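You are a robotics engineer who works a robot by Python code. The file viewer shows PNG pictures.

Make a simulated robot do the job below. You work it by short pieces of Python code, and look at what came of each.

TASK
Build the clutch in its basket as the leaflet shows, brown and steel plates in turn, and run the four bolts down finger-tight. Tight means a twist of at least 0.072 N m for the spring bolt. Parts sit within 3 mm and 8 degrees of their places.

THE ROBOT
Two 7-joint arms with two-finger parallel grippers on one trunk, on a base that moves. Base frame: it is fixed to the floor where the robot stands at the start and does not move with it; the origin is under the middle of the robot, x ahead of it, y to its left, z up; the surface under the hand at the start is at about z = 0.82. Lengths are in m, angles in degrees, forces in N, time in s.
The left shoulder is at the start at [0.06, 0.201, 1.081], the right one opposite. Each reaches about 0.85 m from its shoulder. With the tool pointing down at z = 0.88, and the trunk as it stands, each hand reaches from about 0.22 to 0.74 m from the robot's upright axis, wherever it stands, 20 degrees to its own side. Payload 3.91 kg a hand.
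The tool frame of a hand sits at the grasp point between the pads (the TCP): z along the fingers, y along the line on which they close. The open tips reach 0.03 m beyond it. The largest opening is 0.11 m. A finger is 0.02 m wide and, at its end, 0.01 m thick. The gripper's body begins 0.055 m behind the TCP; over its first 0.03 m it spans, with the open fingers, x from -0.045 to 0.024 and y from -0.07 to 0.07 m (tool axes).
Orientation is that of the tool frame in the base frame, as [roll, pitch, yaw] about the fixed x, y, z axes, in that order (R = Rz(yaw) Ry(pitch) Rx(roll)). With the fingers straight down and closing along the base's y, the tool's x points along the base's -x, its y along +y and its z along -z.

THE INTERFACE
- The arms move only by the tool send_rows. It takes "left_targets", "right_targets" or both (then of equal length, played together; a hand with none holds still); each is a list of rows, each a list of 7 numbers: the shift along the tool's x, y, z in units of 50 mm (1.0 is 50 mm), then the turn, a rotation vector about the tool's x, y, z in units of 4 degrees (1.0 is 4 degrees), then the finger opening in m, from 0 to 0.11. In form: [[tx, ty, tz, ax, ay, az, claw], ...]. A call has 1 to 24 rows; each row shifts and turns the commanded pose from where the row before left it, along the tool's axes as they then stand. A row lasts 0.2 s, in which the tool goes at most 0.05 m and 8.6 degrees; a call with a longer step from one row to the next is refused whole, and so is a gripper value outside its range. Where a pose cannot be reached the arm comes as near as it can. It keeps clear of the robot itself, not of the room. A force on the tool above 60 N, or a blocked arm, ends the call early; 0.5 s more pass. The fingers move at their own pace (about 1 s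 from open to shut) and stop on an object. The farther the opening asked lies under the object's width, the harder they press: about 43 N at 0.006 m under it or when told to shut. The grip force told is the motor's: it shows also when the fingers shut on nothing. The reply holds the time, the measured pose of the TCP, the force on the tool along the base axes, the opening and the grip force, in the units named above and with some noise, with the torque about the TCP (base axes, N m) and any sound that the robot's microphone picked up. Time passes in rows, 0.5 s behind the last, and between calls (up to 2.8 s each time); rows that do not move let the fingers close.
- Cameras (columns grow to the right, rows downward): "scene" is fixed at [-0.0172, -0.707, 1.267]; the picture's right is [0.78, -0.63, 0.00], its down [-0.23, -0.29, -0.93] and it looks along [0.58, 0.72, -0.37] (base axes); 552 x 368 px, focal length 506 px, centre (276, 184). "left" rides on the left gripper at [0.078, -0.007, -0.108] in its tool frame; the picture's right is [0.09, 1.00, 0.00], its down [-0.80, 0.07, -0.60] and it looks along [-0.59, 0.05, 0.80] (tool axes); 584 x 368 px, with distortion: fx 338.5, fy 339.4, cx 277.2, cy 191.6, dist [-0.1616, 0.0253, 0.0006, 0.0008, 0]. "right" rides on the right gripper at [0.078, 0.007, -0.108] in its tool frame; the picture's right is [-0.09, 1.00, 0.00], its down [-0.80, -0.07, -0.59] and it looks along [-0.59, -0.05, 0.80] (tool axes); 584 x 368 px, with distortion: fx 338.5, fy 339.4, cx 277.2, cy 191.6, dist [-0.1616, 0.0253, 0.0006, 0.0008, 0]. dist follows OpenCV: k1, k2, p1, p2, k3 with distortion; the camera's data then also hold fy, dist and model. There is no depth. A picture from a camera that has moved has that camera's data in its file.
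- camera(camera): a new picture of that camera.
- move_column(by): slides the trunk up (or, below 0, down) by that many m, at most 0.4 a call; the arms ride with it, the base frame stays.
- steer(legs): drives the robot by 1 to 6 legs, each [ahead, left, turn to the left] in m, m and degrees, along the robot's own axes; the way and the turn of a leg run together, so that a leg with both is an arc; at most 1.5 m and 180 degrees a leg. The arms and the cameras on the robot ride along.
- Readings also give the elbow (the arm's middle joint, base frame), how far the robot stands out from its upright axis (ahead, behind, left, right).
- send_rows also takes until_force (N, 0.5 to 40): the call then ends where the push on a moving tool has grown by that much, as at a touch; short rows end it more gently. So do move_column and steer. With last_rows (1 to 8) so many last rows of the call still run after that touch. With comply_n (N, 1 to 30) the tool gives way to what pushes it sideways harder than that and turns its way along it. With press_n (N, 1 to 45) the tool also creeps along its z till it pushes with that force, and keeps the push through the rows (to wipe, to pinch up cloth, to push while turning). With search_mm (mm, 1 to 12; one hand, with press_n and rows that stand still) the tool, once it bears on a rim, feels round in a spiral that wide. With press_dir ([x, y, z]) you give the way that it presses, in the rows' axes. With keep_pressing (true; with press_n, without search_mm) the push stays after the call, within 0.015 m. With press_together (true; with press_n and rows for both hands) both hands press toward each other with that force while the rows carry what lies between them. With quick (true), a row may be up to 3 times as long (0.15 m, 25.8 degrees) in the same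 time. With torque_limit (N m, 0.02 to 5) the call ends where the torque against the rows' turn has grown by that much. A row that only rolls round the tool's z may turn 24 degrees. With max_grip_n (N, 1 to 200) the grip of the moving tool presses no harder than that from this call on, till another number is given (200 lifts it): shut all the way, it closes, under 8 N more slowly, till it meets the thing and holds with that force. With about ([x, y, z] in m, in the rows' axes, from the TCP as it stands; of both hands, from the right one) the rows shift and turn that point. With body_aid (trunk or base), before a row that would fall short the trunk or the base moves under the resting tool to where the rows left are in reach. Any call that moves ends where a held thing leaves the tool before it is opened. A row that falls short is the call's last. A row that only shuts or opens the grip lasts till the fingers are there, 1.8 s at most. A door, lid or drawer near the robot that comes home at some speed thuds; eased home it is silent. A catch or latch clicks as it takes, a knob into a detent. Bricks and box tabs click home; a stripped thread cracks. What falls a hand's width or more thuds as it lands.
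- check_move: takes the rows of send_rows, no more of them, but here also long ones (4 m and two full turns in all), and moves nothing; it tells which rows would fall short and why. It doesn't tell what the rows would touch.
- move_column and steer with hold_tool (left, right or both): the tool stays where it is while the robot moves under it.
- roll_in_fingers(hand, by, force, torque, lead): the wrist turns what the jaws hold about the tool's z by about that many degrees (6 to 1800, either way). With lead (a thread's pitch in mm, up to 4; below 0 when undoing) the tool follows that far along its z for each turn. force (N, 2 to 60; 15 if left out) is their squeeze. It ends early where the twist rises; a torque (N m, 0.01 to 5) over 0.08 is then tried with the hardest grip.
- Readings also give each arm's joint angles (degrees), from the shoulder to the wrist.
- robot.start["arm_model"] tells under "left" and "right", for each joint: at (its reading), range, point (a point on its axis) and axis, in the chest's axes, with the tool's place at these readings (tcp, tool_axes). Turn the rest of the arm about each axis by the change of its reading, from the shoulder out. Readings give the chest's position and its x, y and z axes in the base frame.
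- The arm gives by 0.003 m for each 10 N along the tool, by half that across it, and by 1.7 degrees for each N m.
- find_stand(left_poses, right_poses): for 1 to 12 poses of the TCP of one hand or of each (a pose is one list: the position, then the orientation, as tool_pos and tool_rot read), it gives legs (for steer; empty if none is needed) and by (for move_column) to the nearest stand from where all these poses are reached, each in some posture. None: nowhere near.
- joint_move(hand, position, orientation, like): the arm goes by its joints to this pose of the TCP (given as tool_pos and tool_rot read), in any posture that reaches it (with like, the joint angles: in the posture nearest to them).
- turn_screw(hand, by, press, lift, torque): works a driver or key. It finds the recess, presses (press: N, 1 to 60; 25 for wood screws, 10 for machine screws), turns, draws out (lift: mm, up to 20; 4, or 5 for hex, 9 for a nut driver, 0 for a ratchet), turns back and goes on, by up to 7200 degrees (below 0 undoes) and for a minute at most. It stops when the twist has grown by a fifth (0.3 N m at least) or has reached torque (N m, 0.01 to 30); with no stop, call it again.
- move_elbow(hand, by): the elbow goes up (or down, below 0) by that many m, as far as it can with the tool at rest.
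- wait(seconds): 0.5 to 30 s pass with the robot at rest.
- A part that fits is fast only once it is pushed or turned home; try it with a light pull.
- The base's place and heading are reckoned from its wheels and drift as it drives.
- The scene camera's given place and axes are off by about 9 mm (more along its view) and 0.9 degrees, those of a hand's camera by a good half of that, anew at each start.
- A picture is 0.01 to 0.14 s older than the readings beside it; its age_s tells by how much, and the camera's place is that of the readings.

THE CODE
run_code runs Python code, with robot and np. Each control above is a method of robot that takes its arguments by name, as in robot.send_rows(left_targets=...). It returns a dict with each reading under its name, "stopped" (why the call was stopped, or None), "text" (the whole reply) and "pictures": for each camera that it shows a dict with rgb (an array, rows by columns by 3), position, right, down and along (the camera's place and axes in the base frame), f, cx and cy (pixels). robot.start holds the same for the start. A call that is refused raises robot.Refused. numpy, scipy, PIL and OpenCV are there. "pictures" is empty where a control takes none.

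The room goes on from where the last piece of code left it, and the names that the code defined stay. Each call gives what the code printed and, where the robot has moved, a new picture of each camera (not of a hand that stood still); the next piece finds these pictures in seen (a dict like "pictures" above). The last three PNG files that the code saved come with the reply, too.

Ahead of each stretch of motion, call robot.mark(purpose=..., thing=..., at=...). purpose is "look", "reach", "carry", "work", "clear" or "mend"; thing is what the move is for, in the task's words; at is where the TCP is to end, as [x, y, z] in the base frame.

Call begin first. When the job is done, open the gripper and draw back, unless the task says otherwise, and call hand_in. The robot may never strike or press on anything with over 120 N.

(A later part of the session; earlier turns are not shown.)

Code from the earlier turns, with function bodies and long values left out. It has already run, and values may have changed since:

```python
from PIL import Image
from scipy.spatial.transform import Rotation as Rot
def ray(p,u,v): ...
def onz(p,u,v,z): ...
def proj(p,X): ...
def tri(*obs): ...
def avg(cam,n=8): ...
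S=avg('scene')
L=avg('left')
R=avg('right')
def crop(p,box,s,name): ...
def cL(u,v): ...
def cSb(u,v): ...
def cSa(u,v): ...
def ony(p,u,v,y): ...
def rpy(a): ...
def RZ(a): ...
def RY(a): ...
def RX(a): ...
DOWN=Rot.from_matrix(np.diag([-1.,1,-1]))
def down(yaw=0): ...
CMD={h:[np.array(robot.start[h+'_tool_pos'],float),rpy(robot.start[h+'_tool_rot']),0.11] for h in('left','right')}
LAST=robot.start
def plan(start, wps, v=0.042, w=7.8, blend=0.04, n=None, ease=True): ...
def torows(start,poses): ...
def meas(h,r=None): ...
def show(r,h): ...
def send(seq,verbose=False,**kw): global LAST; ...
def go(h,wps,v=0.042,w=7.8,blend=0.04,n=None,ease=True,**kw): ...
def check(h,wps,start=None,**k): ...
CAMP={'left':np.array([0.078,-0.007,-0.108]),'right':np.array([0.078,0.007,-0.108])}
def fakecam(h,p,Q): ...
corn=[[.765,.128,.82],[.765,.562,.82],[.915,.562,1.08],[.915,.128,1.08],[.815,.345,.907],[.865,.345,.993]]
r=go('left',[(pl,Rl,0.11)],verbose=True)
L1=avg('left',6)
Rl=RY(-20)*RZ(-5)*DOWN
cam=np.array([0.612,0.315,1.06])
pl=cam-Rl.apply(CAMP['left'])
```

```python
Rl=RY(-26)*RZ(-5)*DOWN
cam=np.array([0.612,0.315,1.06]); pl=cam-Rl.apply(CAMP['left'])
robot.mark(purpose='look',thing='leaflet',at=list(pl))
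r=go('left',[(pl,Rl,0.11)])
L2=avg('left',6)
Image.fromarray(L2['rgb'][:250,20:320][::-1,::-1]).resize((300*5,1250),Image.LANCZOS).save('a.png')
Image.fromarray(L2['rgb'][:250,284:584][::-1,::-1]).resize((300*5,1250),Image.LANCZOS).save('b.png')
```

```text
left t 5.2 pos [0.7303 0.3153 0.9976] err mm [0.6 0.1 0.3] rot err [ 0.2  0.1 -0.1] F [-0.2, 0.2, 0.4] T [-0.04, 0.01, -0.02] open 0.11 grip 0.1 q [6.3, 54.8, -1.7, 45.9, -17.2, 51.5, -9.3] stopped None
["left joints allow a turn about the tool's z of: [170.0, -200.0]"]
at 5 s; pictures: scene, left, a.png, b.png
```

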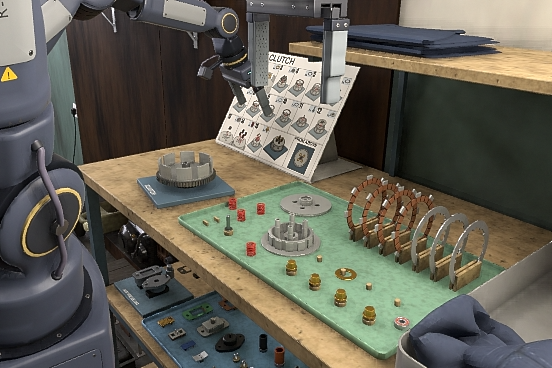

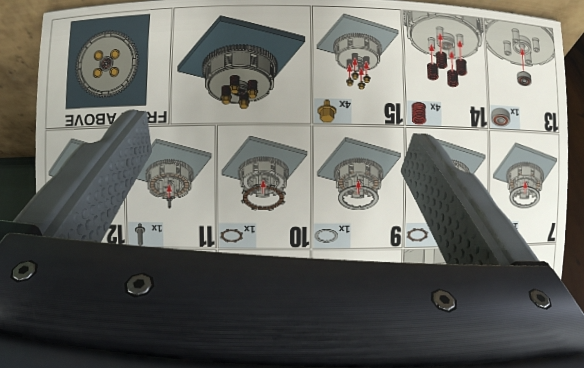

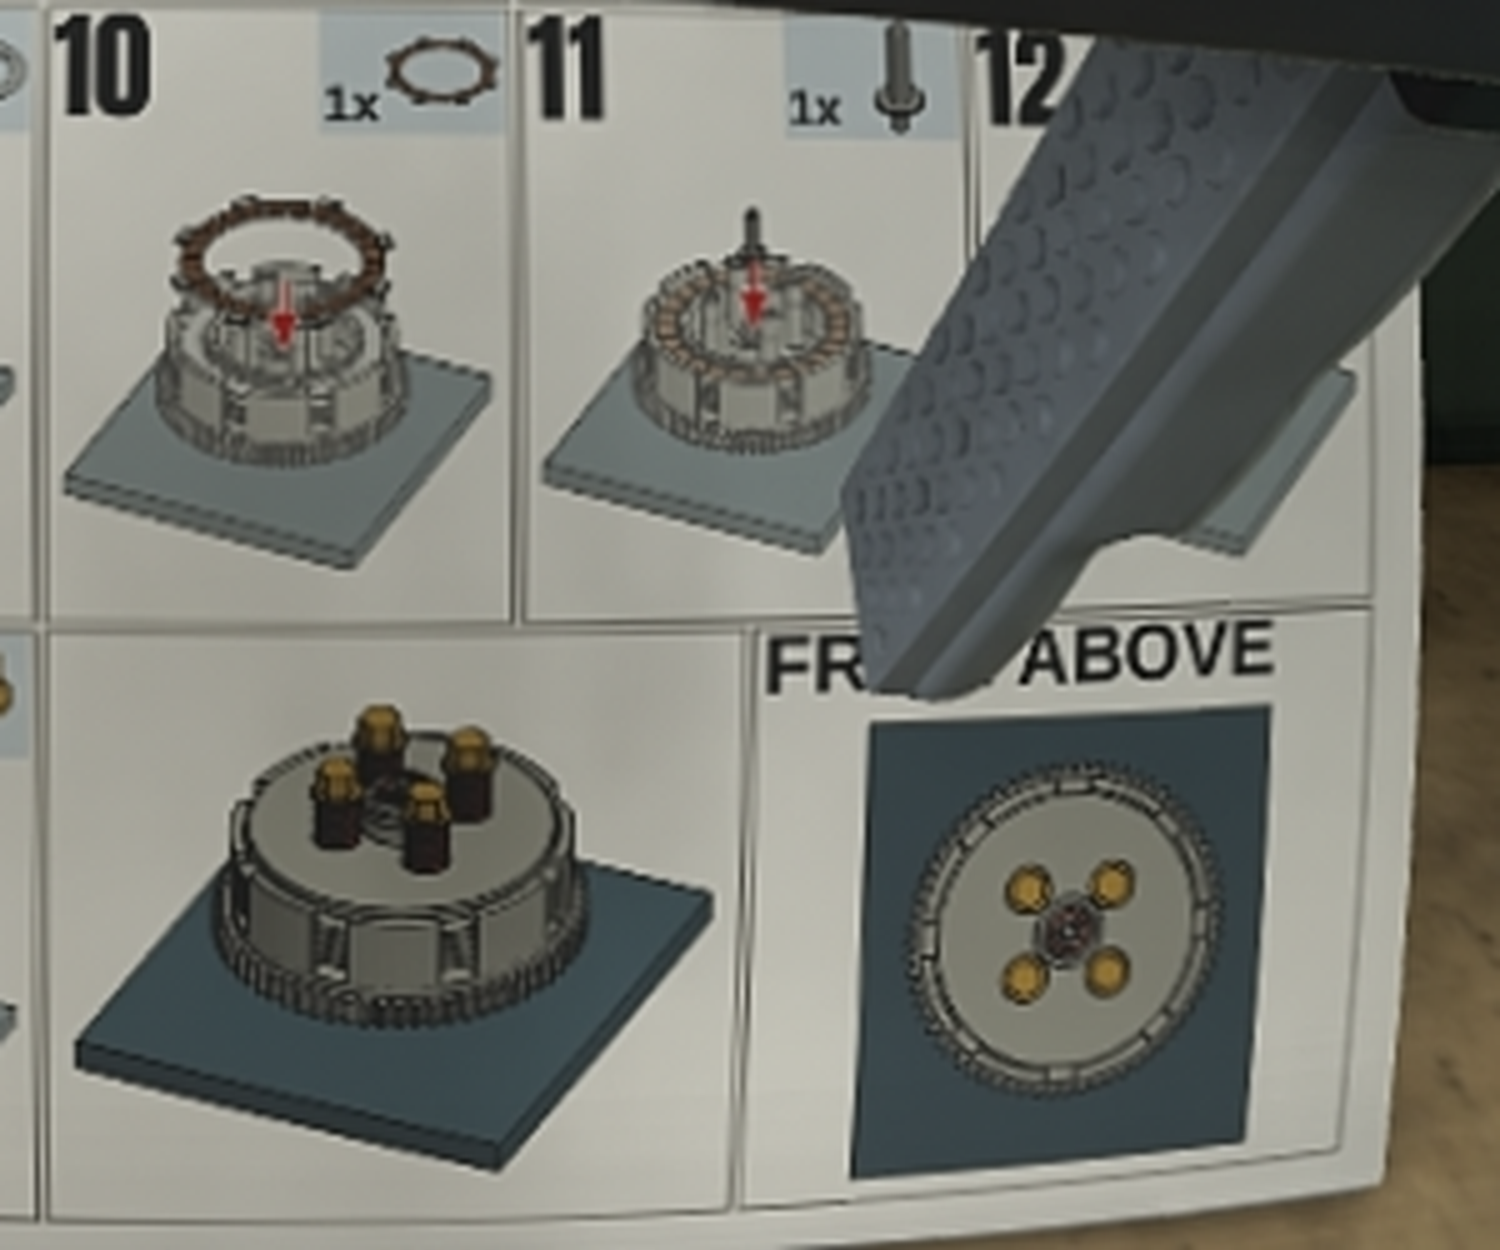

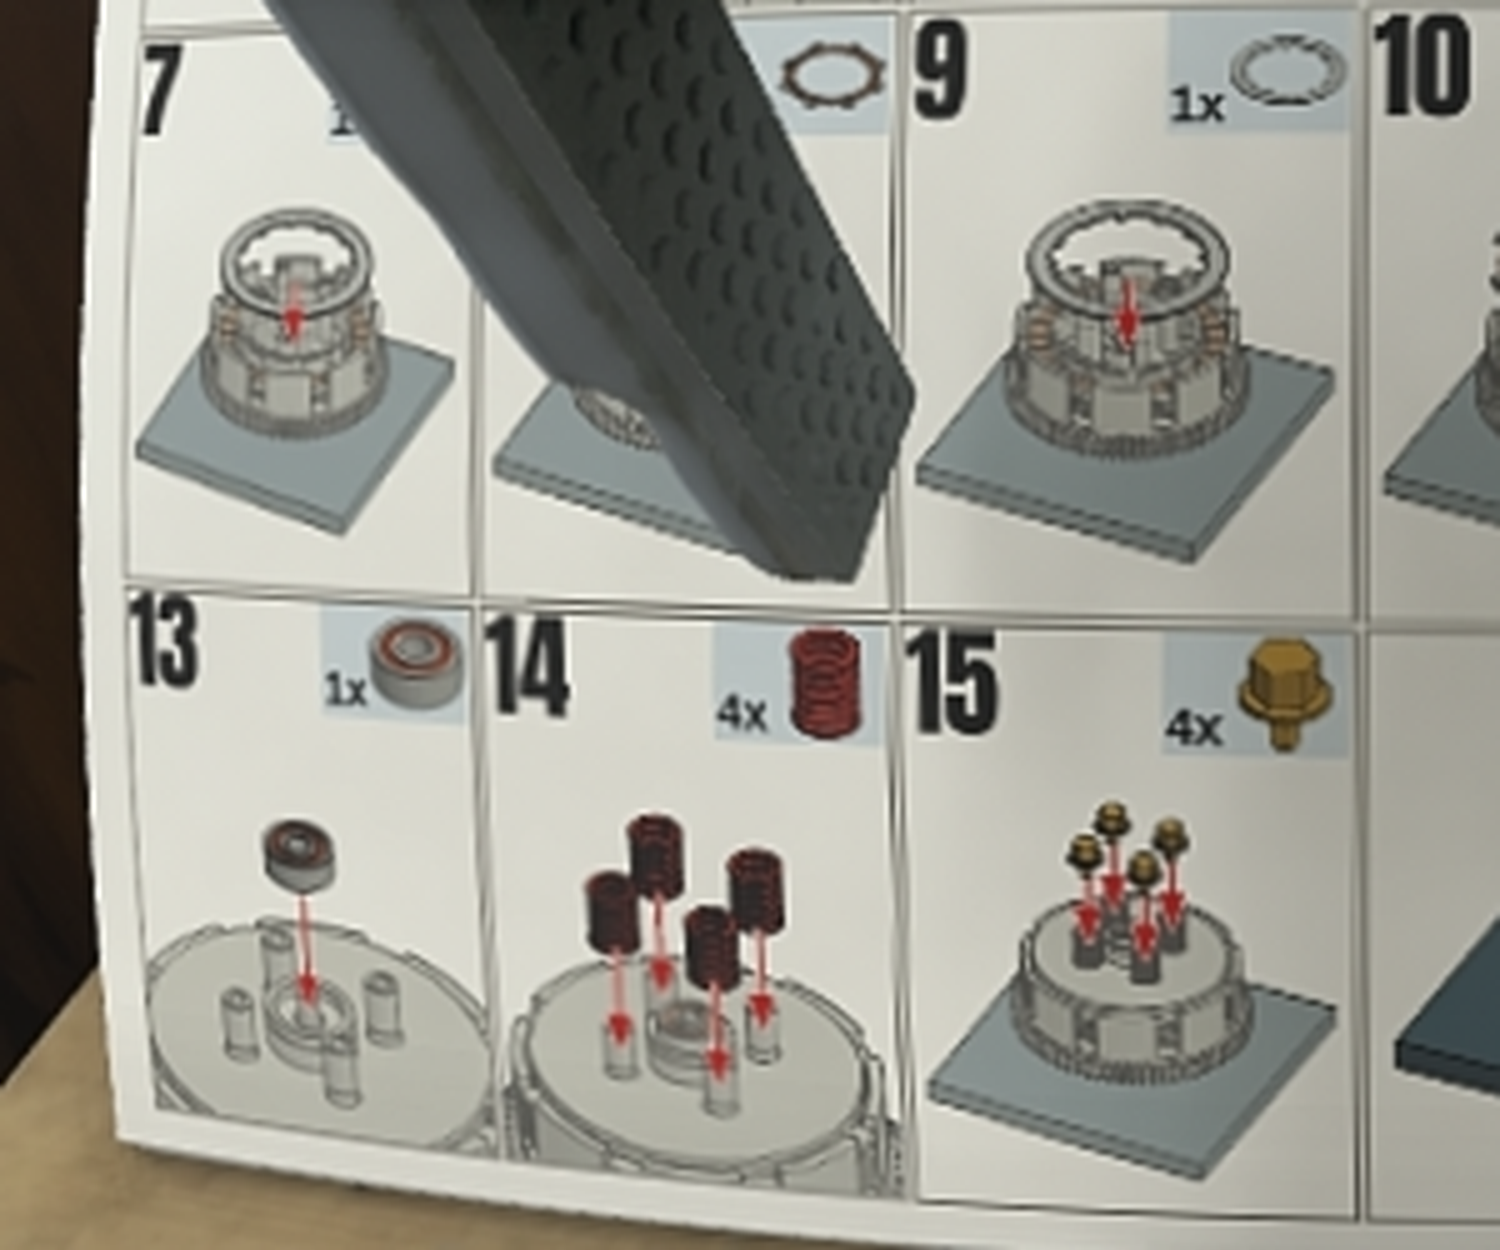

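```python
def P6(p,Q): return [float(x) for x in np.r_[p,Q.as_euler('xyz',degrees=True)]]
print('bearing',onz(R,180+150/3.5,40+296/3.5,.83),'bolt4',onz(R,180+219/3.5,40+230/3.5,.843))
def Rh(psi,tilt): return RZ(psi-90)*RX(90-tilt)*DOWN
print(Rh(90,10).as_matrix())
rp=[P6([.654,-.355,.955],down(0)),P6([.654,-.355,1.0],down(0)),P6([.53,.30,.95],down(30)),P6([.508,.282,.90],down(30)),P6([.49,-.385,.855],down(0)),P6([.657,.029,.86],down(0)),P6([.523,.205,.915],Rh(101.5,12))]
lp=[P6([.52,-.078,.87],down(0)),P6([.508,.282,.92],down(0)),P6([.657,.029,.86],down(0))]
print(robot.find_stand(right_poses=rp)['text'])
print(robot.find_stand(right_poses=rp,left_poses=lp)['text'])
print(robot.find_stand(right_poses=[P6([.80,-.2,.86],down(0))])['text'])
print(robot.find_stand(right_poses=[P6([.75,-.2,.86],down(0))])['text'])
print(robot.find_stand(right_poses=[P6([.9,-.2,.86],down(0))])['text'])
print('edge',onz(S,77,168,.82),onz(S,200,270,.82),onz(S,300,352,.82))
```

```text
bearing [ 0.486  -0.3582  0.83  ] bolt4 [ 0.4543 -0.323   0.843 ]
[[-1.      0.      0.    ]
 [ 0.      0.1736  0.9848]
 [ 0.      0.9848 -0.1736]]
legs: [[0.0, -0.075, 0.0], [0.0, 0.0, 60.0]]
by: 0.0
legs: None
by: None
legs: [[0.0, -0.075, 0.0], [0.0, 0.0, 60.0]]
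by: 0.0
legs: [[0.0, -0.075, 0.0], [0.0, 0.0, 60.0]]
by: 0.0
legs: None
by: None
edge [0.3541 0.5826 0.82  ] [ 0.3434 -0.0544  0.82  ] [ 0.3402 -0.3119  0.82  ]
at 5 s; pictures: scene
```

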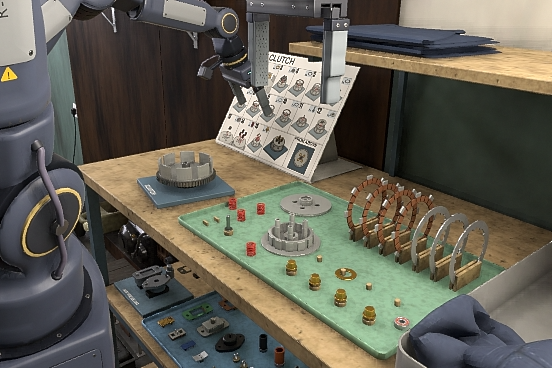

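```python
def shiftposes(ps,dy,th,dx=0):
    out=[]
    for p in ps:
        q=RZ(-th).apply(np.array(p[:3])-[dx,dy,0]); out.append(P6(q,RZ(-th)*rpy(p[3:])))
    return out
def pinch(c,a,d=0.078):  # tool pitched forward by a, aiming at centre c
    Q=RY(-a)*DOWN; return P6(np.array(c)-Q.apply([0,0,d]),Q)
rp={'rack7 0':pinch([.654,-.355,.877],0),'rack7 30':pinch([.654,-.355,.877],30),'rack4 0':pinch([.654,-.25,.877],0),'rack4 0 up':pinch([.654,-.25,.93],0),'post':P6([.53,.30,.92],down(30)),'over basket':P6([.508,.282,.96],down(30)),'bearing':P6([.486,-.358,.855],down(0)),'pp':P6([.657,.029,.86],down(0)),'horiz':P6([.523,.205,.915],Rh(101.5,12)),'horiz2':P6([.465,.217,.915],Rh(56.5,12))}
lp={'hub':P6([.52,-.078,.87],down(-20)),'pp':P6([.657,.029,.86],down(0)),'basket':P6([.508,.282,.92],down(0))}
for dy,th in [(0.08,0),(0.11,0),(0.14,0),(0.04,15),(0.06,10)]:
    res=[k for k,p in rp.items() if robot.find_stand(right_poses=shiftposes([p],dy,th))['text'].replace('\n',' ')!='legs: [] by: 0.0']
    res2=[k for k,p in lp.items() if robot.find_stand(left_poses=shiftposes([p],dy,th))['text'].replace('\n',' ')!='legs: [] by: 0.0']
    print(dy,th,'right fails',res,'left fails',res2)
```

```text
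0.08 0 right fails ['rack7 0', 'rack4 0', 'rack4 0 up', 'post', 'over basket', 'pp', 'horiz'] left fails ['hub', 'pp']
0.11 0 right fails ['rack7 0', 'rack4 0', 'rack4 0 up', 'post', 'over basket', 'pp', 'horiz'] left fails ['hub', 'pp']
0.14 0 right fails ['rack7 0', 'rack7 30', 'rack4 0', 'rack4 0 up', 'post', 'over basket', 'pp'] left fails ['hub', 'pp']
0.04 15 right fails ['rack7 0', 'rack4 0', 'rack4 0 up', 'post', 'over basket', 'pp'] left fails ['hub', 'pp']
0.06 10 right fails ['rack7 0', 'rack4 0', 'rack4 0 up', 'post', 'over basket', 'pp'] left fails ['hub', 'pp']
at 5 s; pictures: scene
```

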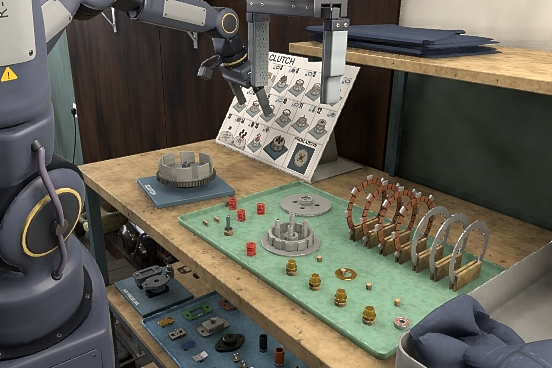

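```python
from scipy.optimize import least_squares
AM=robot.start['arm_model']
def fk(h,q,full=False):
    m=AM[h]; Rm=np.eye(3); t=np.zeros(3); pts=[]
    for i in range(7):
        a=np.array(m['axis'][i]); a=a/np.linalg.norm(a); p=np.array(m['point'][i])
        pts.append(Rm@p+t)
        Ri=Rot.from_rotvec(a*np.radians(q[i]-m['at'][i])).as_matrix()
        t=Rm@(p-Ri@p)+t; Rm=Rm@Ri
    P=Rm@np.array(m['tcp'])+t; Q=Rot.from_matrix(Rm@np.array(m['tool_axes']).T)
    return (P,Q,np.array(pts)) if full else (P,Q)
CH=np.array([0.002,0,1.0804])
print(fk('left',LAST['left_joint angles'])[0]+CH,LAST['left_tool_pos'])
def ik(h,p,Q,q0=None,ch=None):
    ch=CH if ch is None else ch
    q0=np.array(AM[h]['at'] if q0 is None else q0,float); rg=np.array(AM[h]['range'])
    def f(q):
        P,T=fk(h,q); return np.r_[(P+ch-p)*1000,np.degrees((T*Q.inv()).as_rotvec())*5,(q-q0)*.002]
    s=least_squares(f,np.clip(q0,rg[:,0]+1,rg[:,1]-1),bounds=(rg[:,0],rg[:,1])); return s.x,np.linalg.norm(s.fun[:6])
for h,d in(('right',rp),('left',lp)):
  for k,p in d.items():
    p=shiftposes([p],.1,0)[0]; q,e=ik(h,np.array(p[:3]),rpy(p[3:]))
    print(h,k,np.round(q),round(e,1),robot.find_stand(**{h+'_poses':[p]})['text'].replace('\n',' '))
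```

```text
[0.7288 0.3155 1.0016] [0.7303, 0.3153, 0.9976]
right rack7 0 [ 20.  75.  -8.   2. -11.  96. -23.] 0.4 legs: [[0.0, -0.225, 0.0], [0.0, 0.0, 30.0]] by: 0.0
right rack7 30 [ 27.  41.   2.  74.  -7.  30. -27.] 0.0 legs: [] by: 0.0
right rack4 0 [  8.  61. -10.  37. -11.  79. -10.] 0.0 legs: [[0.0, -0.075, 0.0], [0.0, 0.0, 30.0]] by: 0.0
right rack4 0 up [  6.  59. -10.  31. -11.  86. -11.] 0.0 legs: [[0.0, -0.15, 0.0], [0.0, 0.0, 30.0]] by: 0.0
right post [-41.  82.  -3.  36. -12.  76.  14.] 0.0 legs: [[0.0, 0.075, 0.0], [0.0, 0.0, 15.0]] by: 0.0
right over basket [-42.  72.  -3.  48. -13.  74.  16.] 0.0 legs: [[0.0, 0.15, 0.0]] by: 0.0
right bearing [ 24.  44. -11.  80. -13.  46. -22.] 0.0 legs: [] by: 0.0
right pp [-14.  77.  -9.  40. -12.  68.  17.] 0.0 legs: [[0.0, 0.0, 30.0]] by: 0.0
right horiz [  9.  77.  27.  71.  38.  55. -35.] 0.0 legs: [] by: -0.1
right horiz2 [ 11.  73.  33. 114. -31. -44.  44.] 0.0 legs: [] by: 0.0
left hub [-37.  81.   3.  47. -20.  66.  28.] 0.0 legs: [[0.0, -0.15, 0.0]] by: 0.0
left pp [-23.  99. -19.   2.   1.  87.  25.] 5.1 legs: [[0.0, -0.075, 0.0], [0.0, 0.0, -30.0]] by: 0.0
left basket [ -8.  42.  -5.  92. -22.  50.  19.] 0.0 legs: [] by: 0.0
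at 5 s; pictures: scene
```

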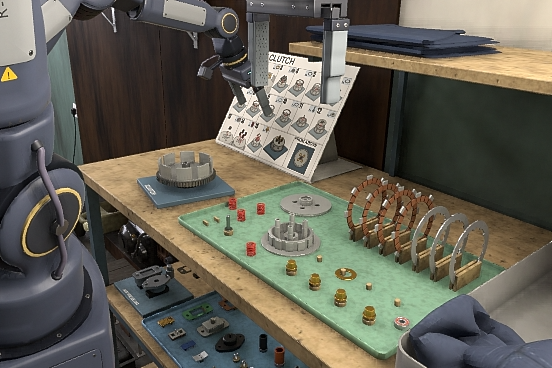

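```python
BASE=[0,0,30.]
def ikb(h,p,Q,q0=None,base=None,dz=0):
    b=base or BASE
    return ik(h,RZ(-b[2]).apply(np.array(p)-[b[0],b[1],dz]),RZ(-b[2])*Q,q0)
for k,p in rp.items():
    q,e=ikb('right',p[:3],rpy(p[3:])); print(k,np.round(q),round(e,1))
B0=np.array([.508,.282,.885])
t0,T0=meas('left',robot.start); p0=robot.start['pictures']['left']
def obs_pose(al,el,d,roll,row=95,col=280,tgt=B0):
    los=-np.array([np.cos(np.radians(el))*np.cos(np.radians(al)),np.cos(np.radians(el))*np.sin(np.radians(al)),np.sin(np.radians(el))])
    a=T0.inv().apply(ray(p0,col,row)[1]); b=np.array([1.,0,0]); b-=a*(a@b); b/=np.linalg.norm(b)
    up=np.array([0,0,1.]); up-=los*(los@up); up/=np.linalg.norm(up); up=Rot.from_rotvec(los*np.radians(roll)).apply(up)
    Q=Rot.from_matrix(np.c_[los,up,np.cross(los,up)]@np.c_[a,b,np.cross(a,b)].T)
    return tgt-los*d-Q.apply(CAMP['left']),Q
HP=np.array([[x,y,z] for x in(-.01,.01) for y in(-.067,.067) for z in(.03,)]+[[x,y,z] for x in(-.045,.024) for y in(-.07,.07) for z in(-.055,-.085)]+[[.09,0,-.108]])
for al in (110,130,150):
  for roll in (0,45,90,-45,-90):
    p,Q=obs_pose(al,52,.30,roll); q,e=ikb('left',p,Q); X=p+Q.apply(HP)
    print(al,roll,p,np.round(q),round(e,1),'rmin',np.linalg.norm(X[:,:2]-B0[:2],axis=1).min().round(3),'zmin',X[:,2].min().round(3),'turn',np.degrees((Q*CMD['left'][1].inv()).magnitude()).round())
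```

```text
rack7 0 [ 38.  36. -20.  65.  -1.  65. -22.] 0.0
rack7 30 [ 59.  20.   1. 100.  14.  18. -45.] 0.0
rack4 0 [ 25.  34. -21.  74.  -4.  60. -10.] 0.0
rack4 0 up [ 22.  30. -23.  71.  -4.  67.  -9.] 0.0
post [-24.  68.  -9.  52. -11.  68.  25.] 0.0
over basket [-26.  60. -10.  61. -11.  67.  26.] 0.0
bearing [ 47.  27. -19. 105.  -1.  32. -32.] 0.0
pp [  2.  56. -17.  70.  -8.  52.  23.] 0.0
horiz [ 20.  59.   8.  91.  73.  55. -60.] 0.0
horiz2 [ 13.  62.  18. 124. -18. -68.  54.] 0.0
110 0 [0.4599 0.4067 0.9982] [11. 57.  5. 57. 32. 80. 66.] 0.0 rmin 0.121 zmin 0.972 turn 135.0
110 45 [0.4866 0.4092 1.0035] [  7.  76.  19.  18.  13. 108.  38.] 0.0 rmin 0.087 zmin 0.949 turn 95.0
110 90 [0.5047 0.3953 1.0185] [ -1.  79.  20.  10.   0. 115.  -2.] 20.1 rmin 0.044 zmin 0.951 turn 61.0
110 -45 [0.4403 0.3893 1.0057] [ 1. 43. -8. 81. 46. 60. 98.] 0.0 rmin 0.083 zmin 0.953 turn 176.0
110 -90 [0.4391 0.3671 1.0217] [-19.  38. -24.  89.  44.  49. 147.] 0.0 rmin 0.038 zmin 0.957 turn 143.0
130 0 [0.4202 0.3827 0.9982] [ 8. 41. -2. 89. 50. 56. 58.] 0.0 rmin 0.121 zmin 0.972 turn 149.0
130 45 [0.4444 0.3942 1.0035] [11. 52.  8. 66. 29. 74. 35.] 0.0 rmin 0.087 zmin 0.949 turn 106.0
130 90 [0.4661 0.3873 1.0185] [ 6. 58. 14. 49. 11. 87.  7.] 0.0 rmin 0.044 zmin 0.951 turn 66.0
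130 -45 [0.4076 0.3596 1.0057] [ -5.  32. -12. 105.  65.  38.  91.] 0.0 rmin 0.083 zmin 0.953 turn 168.0
130 -90 [0.4142 0.3384 1.0217] [  33.   40.   56.  106.  -57.   30. -114.] 0.0 rmin 0.038 zmin 0.957 turn 126.0
150 0 [0.391  0.3466 0.9982] [ -2.  31. -11. 113.  82.  38.  41.] 0.0 rmin 0.121 zmin 0.972 turn 163.0
150 45 [0.4099 0.3657 1.0035] [ 9. 37.  3. 94. 47. 49. 30.] 0.0 rmin 0.087 zmin 0.949 turn 119.0
150 90 [0.4326 0.3666 1.0185] [ 7. 43.  9. 78. 21. 61. 13.] 0.0 rmin 0.044 zmin 0.951 turn 76.0
150 -45 [0.3871 0.3206 1.0057] [-31.  29. -31. 122. 113.  26.  67.] 0.0 rmin 0.083 zmin 0.953 turn 153.0
150 -90 [0.4005 0.3029 1.0217] [ -7.  25.  14. 116. -73.  16. -64.] 0.0 rmin 0.038 zmin 0.957 turn 109.0
at 5 s; pictures: none, as the robot has not moved
```

```python
pl=np.array([.505,.295,1.0]); Ql=down(-15)
print(proj(fakecam('left',pl,Ql),[B0+[.065*np.cos(a),.065*np.sin(a),0] for a in np.arange(4)*np.pi/2]))
check('left',[(pl,Ql,0.11)])
robot.mark(purpose='look',thing='basket',at=list(pl))
r=go('left',[(pl,Ql,0.11)])
def snap(h,n=10):
    p=avg(h,n)
    if h!='scene':
        p0=robot.start['pictures'][h]
        p['hand']=h
    p['epoch']=EPOCH
    return p
EPOCH=0
for p,h in((L,'left'),(L1,'left'),(L2,'left'),(R,'right')): p['hand']=h;p['epoch']=0
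L3=snap('left')
crop(L3,(150,0,430,230),5,'a.png')
```

```text
[[278.2067 172.1324]
 [357.2858  78.2861]
 [240.8959  -7.3701]
 [172.2289 110.1204]]
every row is in reach
left t 7.2 pos [0.5051 0.2948 1.0016] err mm [ 0.1 -0.2  1.6] rot err [-0.1 -0.2 -0. ] F [-0.2, -1.1, 0.2] T [0.03, 0.02, 0.0] open 0.11 grip 0.1 q [2.8, 29.7, -3.9, 87.7, -20.4, 61.7, -11.7] stopped None
["left joints allow a turn about the tool's z of: [180.0, -240.0]"]
at 7 s; pictures: scene, left, a.png
```

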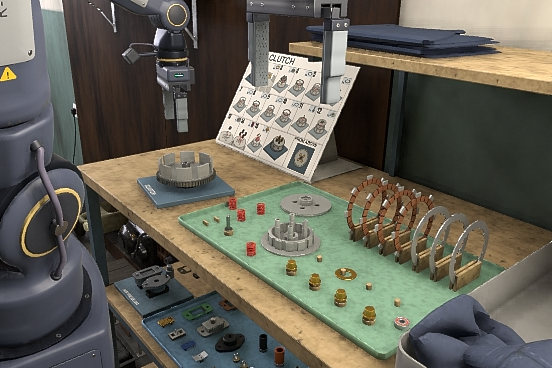

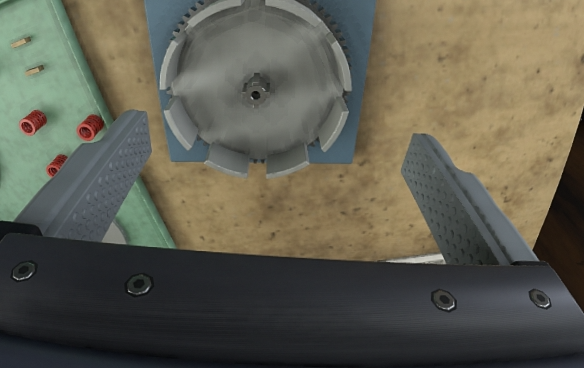

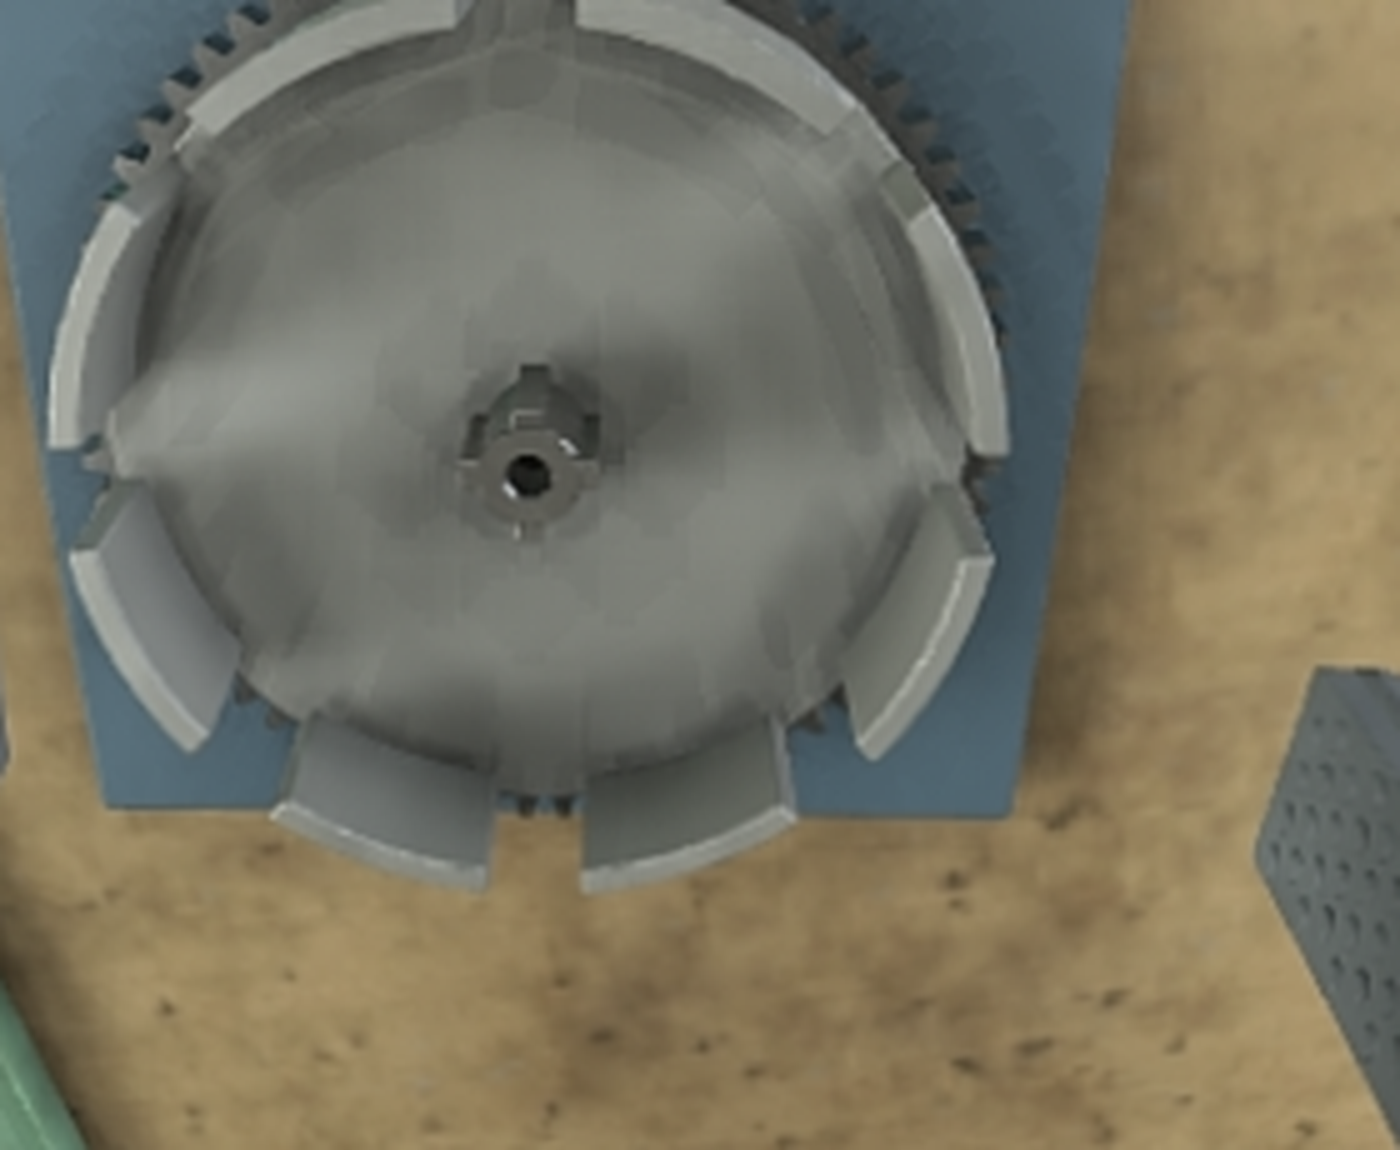

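```python
robot.mark(purpose='reach',thing='washer',at=[0.443,-0.052,1.182])
r=robot.steer(legs=[[0,0,30]],hold_tool='left'); LAST=r; print(r['text'])
EPOCH=1
L4=snap('left'); R1=snap('right'); S1=snap('scene')
crop(R1,(0,0,584,250),2.6,'a.png')
```

```text
t: 11.7
left_tool_pos: [0.5028, 0.2966, 0.9996]
left_tool_rot: [180.0, 0.0, 165.6]
left_force: [-0.9, 0.6, 0.2]
left_wrist_torque: [0.01, 0.02, -0.01]
left_opening: 0.11
left_grasp_force: 0.0
left_joint angles: [-21.5, 57.9, 5.1, 56.7, -23.4, 75.4, -12.3]
left_elbow: [0.1995, 0.3076, 1.2857]
right_tool_pos: [0.4434, -0.0502, 1.1825]
right_tool_rot: [-180.0, -0.1, -149.6]
right_force: [0.0, -0.4, 0.2]
right_wrist_torque: [0.0, -0.03, -0.04]
right_opening: 0.11
right_grasp_force: 0.0
right_joint angles: [-26.1, -2.2, -16.9, 97.2, -20.4, 88.3, 10.4]
right_elbow: [0.2061, -0.2583, 1.3957]
trunk travel left (down, up): [-0.525, 0.065]
robot x, y, heading: [0.0044, 0.0002, 30.3]
stands out: [0.641, 0.287, 0.292, 0.39]
chest position: [0.0027, 0.0008, 1.0803]
chest axes: [[0.863, 0.5052, -0.0019], [-0.5052, 0.863, 0.0007], [0.002, 0.0004, 1.0]]
at 12 s; pictures: scene, right, a.png
```

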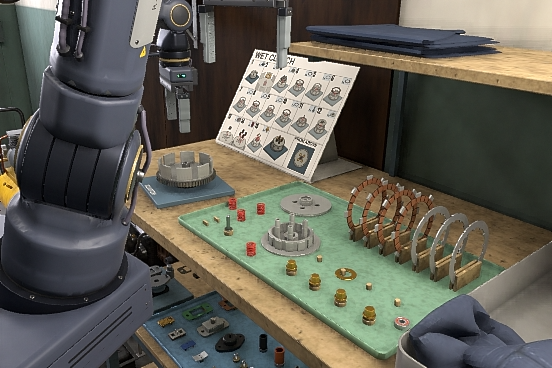

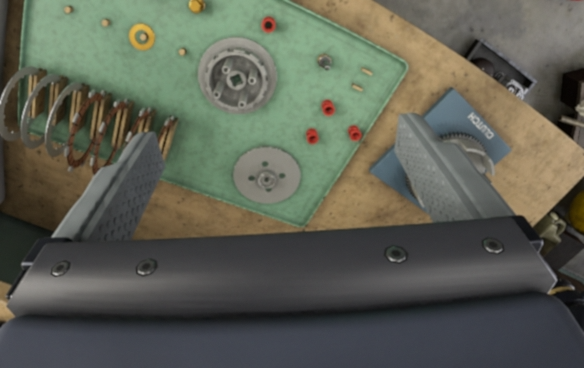

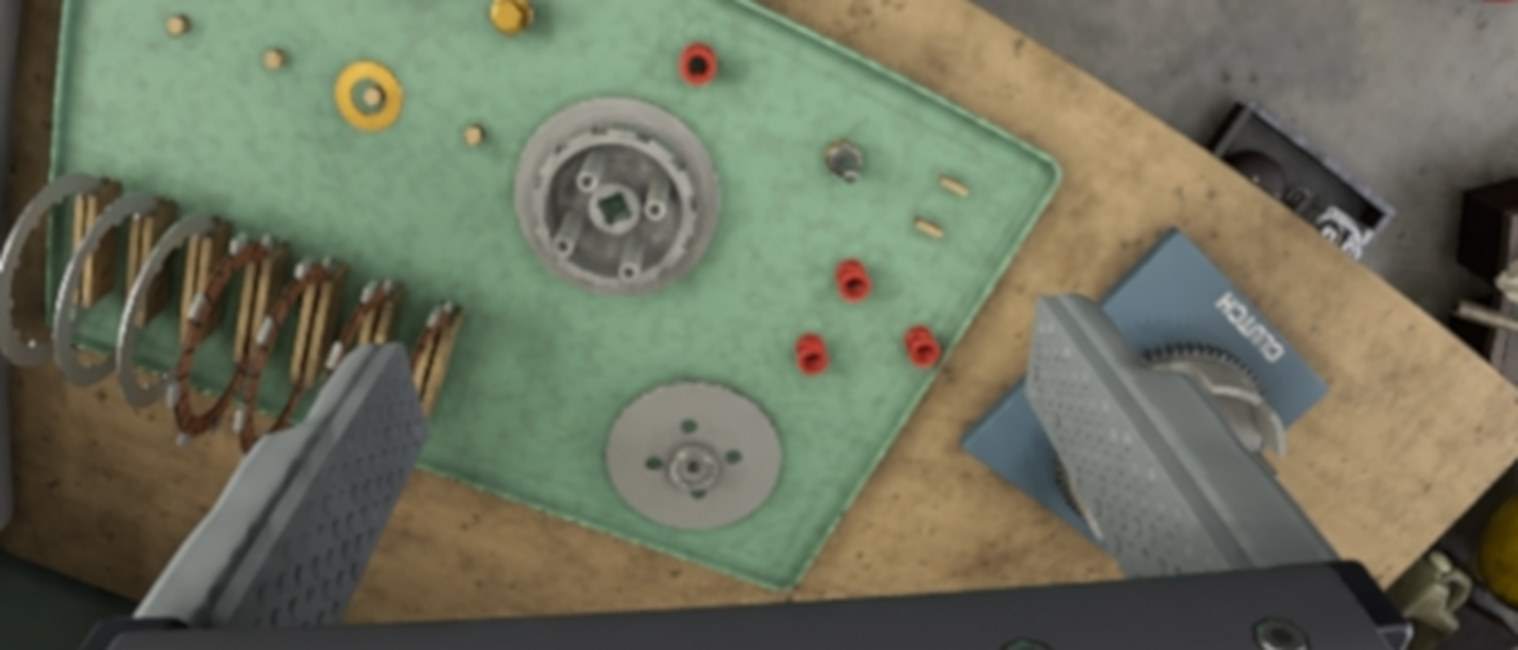

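```python
def resync(h,r=None):
    p,Q=meas(h,r); CMD[h]=[p,Q,CMD[h][2]]
def toolpose(p):
    h=p['hand']; p0=robot.start['pictures'][h]
    M=Rot.from_matrix(np.c_[p['right'],p['down'],p['along']]); Q=M*CAMR[h].inv()
    return p['position']-Q.apply(CAMT[h]),Q
CAMR={};CAMT={}
for h in('left','right'):
    p0=robot.start['pictures'][h]; t,T=meas(h,robot.start)
    CAMR[h]=T.inv()*Rot.from_matrix(np.c_[p0['right'],p0['down'],p0['along']]); CAMT[h]=T.inv().apply(p0['position']-t)
    print(h,CAMT[h],CAMR[h].as_matrix().T, toolpose(L4 if h=='left' else R1)[0],toolpose(L4 if h=='left' else R1)[1].as_euler('xyz',degrees=True))
resync('left');resync('right')
po,Qo=obs_pose(130,51,.315,12); X=po+Qo.apply(HP); print(po,np.linalg.norm(X[:,:2]-B0[:2],axis=1).min(),X[:,2].min(),ikb('left',po,Qo))
pr=np.array([.525,-.215,.965]); Qr=down(15)
check('left',[(po,Qo,.11)]); check('right',[(pr,Qr,.11)])
sl=plan(CMD['left'],[(po,Qo,.11)]); print(len(sl),min((p+Q.apply(HP))[:,2].min() for p,Q,o in sl))
```

```text
left [ 0.0759 -0.0086 -0.1071] [[ 0.0881  0.9961 -0.0001]
 [-0.8004  0.0707 -0.5953]
 [-0.593   0.0525  0.8035]] [0.5027 0.2997 1.0014] [-179.949    -0.1736  165.6072]
right [ 0.0787  0.0074 -0.106 ] [[-0.0881  0.9961 -0.0022]
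 [-0.8011 -0.0722 -0.5941]
 [-0.5919 -0.0506  0.8044]] [ 0.4426 -0.0507  1.1835] [-179.88     -0.0663 -149.6541]
[0.4126 0.3926 1.007 ] 0.11885361053098191 0.9751243168448022 (array([10.3458, 43.7941, -0.2771, 80.8817, 42.9234, 67.0345, 52.8847]), np.float64(5.6736524837245e-05))
every row is in reach
every row is in reach
20 0.9485316872837023
at 12 s; pictures: scene
```

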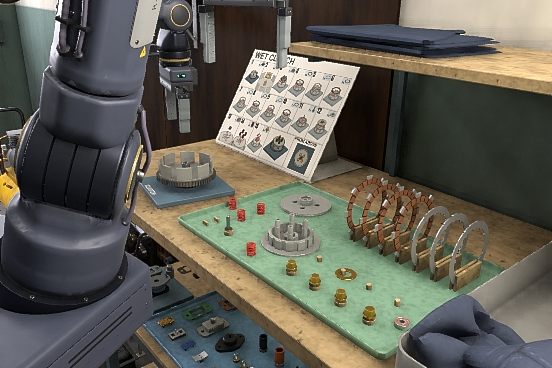

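```python
for h in ('left','right'):
    ps=[robot.camera(camera=h) for i in range(6)]
    print(ps[0].keys())
    print(np.array([np.r_[p['pictures'][h]['position'],p['pictures'][h]['along']] for p in ps]))
for nm,p,t,Q in (('L',L,*meas('left',robot.start)),('L1',L1,np.array([0.7478,0.3449,1.0989]),RY(-47)*RZ(-5)*DOWN),('L2',L2,np.array([0.7303,0.3153,0.9976]),RY(-26)*RZ(-5)*DOWN),('L3',L3,np.array([0.5051,0.2948,1.0016]),down(-15)),('L4',L4,*meas('left')),('R',R,*meas('right',robot.start)),('R1',R1,*meas('right'))):
    print(nm,Q.inv().apply(p['position']-t),Q.inv().apply(p['along']),Q.inv().apply(p['right']))
```

```text
dict_keys(['stopped', 'text', 'taken', 'pictures'])
[[ 0.4274  0.3102  1.1087  0.5849 -0.0967 -0.8054]
 [ 0.4274  0.3102  1.1087  0.5849 -0.0967 -0.8054]
 [ 0.4274  0.3102  1.1087  0.5849 -0.0967 -0.8054]
 [ 0.4274  0.3102  1.1087  0.5849 -0.0967 -0.8054]
 [ 0.4274  0.3102  1.1087  0.5849 -0.0967 -0.8054]
 [ 0.4274  0.3102  1.1087  0.5849 -0.0967 -0.8054]]
dict_keys(['stopped', 'text', 'taken', 'pictures'])
[[ 0.3709 -0.0838  1.2896  0.5364  0.2535 -0.8049]
 [ 0.3709 -0.0838  1.2896  0.5364  0.2535 -0.8049]
 [ 0.3709 -0.0838  1.2896  0.5364  0.2535 -0.8049]
 [ 0.3709 -0.0838  1.2896  0.5364  0.2535 -0.8049]
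 [ 0.3709 -0.0838  1.2896  0.5364  0.2535 -0.8049]
 [ 0.3709 -0.0838  1.2896  0.5364  0.2535 -0.8049]]
L [ 0.0759 -0.0086 -0.1071] [-0.593   0.0524  0.8036] [ 0.0881  0.9961 -0.0001]
L1 [ 0.0775 -0.0075 -0.1077] [-0.5944  0.0572  0.8021] [ 0.0898  0.996  -0.0045]
L2 [ 0.0772 -0.007  -0.1094] [-0.5913  0.0531  0.8047] [ 0.0844  0.9964 -0.0038]
L3 [ 0.0783 -0.0084 -0.107 ] [-0.5936  0.0514  0.8031] [0.0879 0.9961 0.0013]
L4 [ 0.0764 -0.0056 -0.1091] [-0.5906  0.0518  0.8054] [0.0882 0.9962 0.0005]
R [ 0.0787  0.0074 -0.106 ] [-0.592  -0.0506  0.8044] [-0.0881  0.9961 -0.0022]
R1 [ 0.0797  0.0077 -0.107 ] [-0.5923 -0.0528  0.8039] [-0.089   0.996  -0.0002]
at 12 s; pictures: none, as the robot has not moved
```

```python
robot.check_move(left_targets=[[0,0,0,0,0,0,.11]]); print(robot.camera(camera='left')['pictures']['left']['position'])
CAMT={h:CAMP[h].copy() for h in CAMP}
for h,sg in(('left',1),('right',-1)):
    CAMR[h]=Rot.from_matrix(np.array([[0.0882*sg,0.9961,0],[-0.8014,0.0710*sg,-0.5939],[-0.5916,0.0524*sg,0.8045]]).T)
robot.mark(purpose='reach',thing='washer',at=list(pr))
sr=plan(CMD['right'],[(pr,Qr,.11)],n=len(sl))
r=send({'left':sl,'right':sr})
L5=snap('left'); R2=snap('right')
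for p,h in((L5,'left'),(R2,'right')): print(h,(toolpose(p)[0]-CMD[h][0])*1e3)
crop(L5,(150,0,430,230),5,'a.png'); crop(R2,(0,0,584,250),2.6,'b.png')
```

```text
[0.4274 0.3102 1.1087]
left t 16.9 pos [0.4116 0.3942 1.0075] err mm [-1.   1.6  0.5] rot err [-0.1  0.1 -0.1] F [0.1, 0.4, -0.4] T [0.01, 0.01, 0.0] open 0.11 grip 0.1 q [13.5, 43.7, 5.1, 80.8, 39.3, 65.7, 55.1] stopped None
right t 16.9 pos [ 0.5246 -0.2141  0.964 ] err mm [-0.4  0.9 -1. ] rot err [0.1 0.  0. ] F [-0.7, 0.7, 0.8] T [0.01, 0.01, 0.02] open 0.11 grip 0.0 q [5.3, 16.2, -35.9, 107.1, -8.1, 47.0, -19.1] stopped None
["left joints allow a turn about the tool's z of: [290.0, -130.0]", "right joints allow a turn about the tool's z of: [250.0, -160.0]"]
left [ 0.734  -0.2414  0.5053]
right [-1.8313  0.873  -1.5885]
at 17 s; pictures: scene, right, left, a.png, b.png
```

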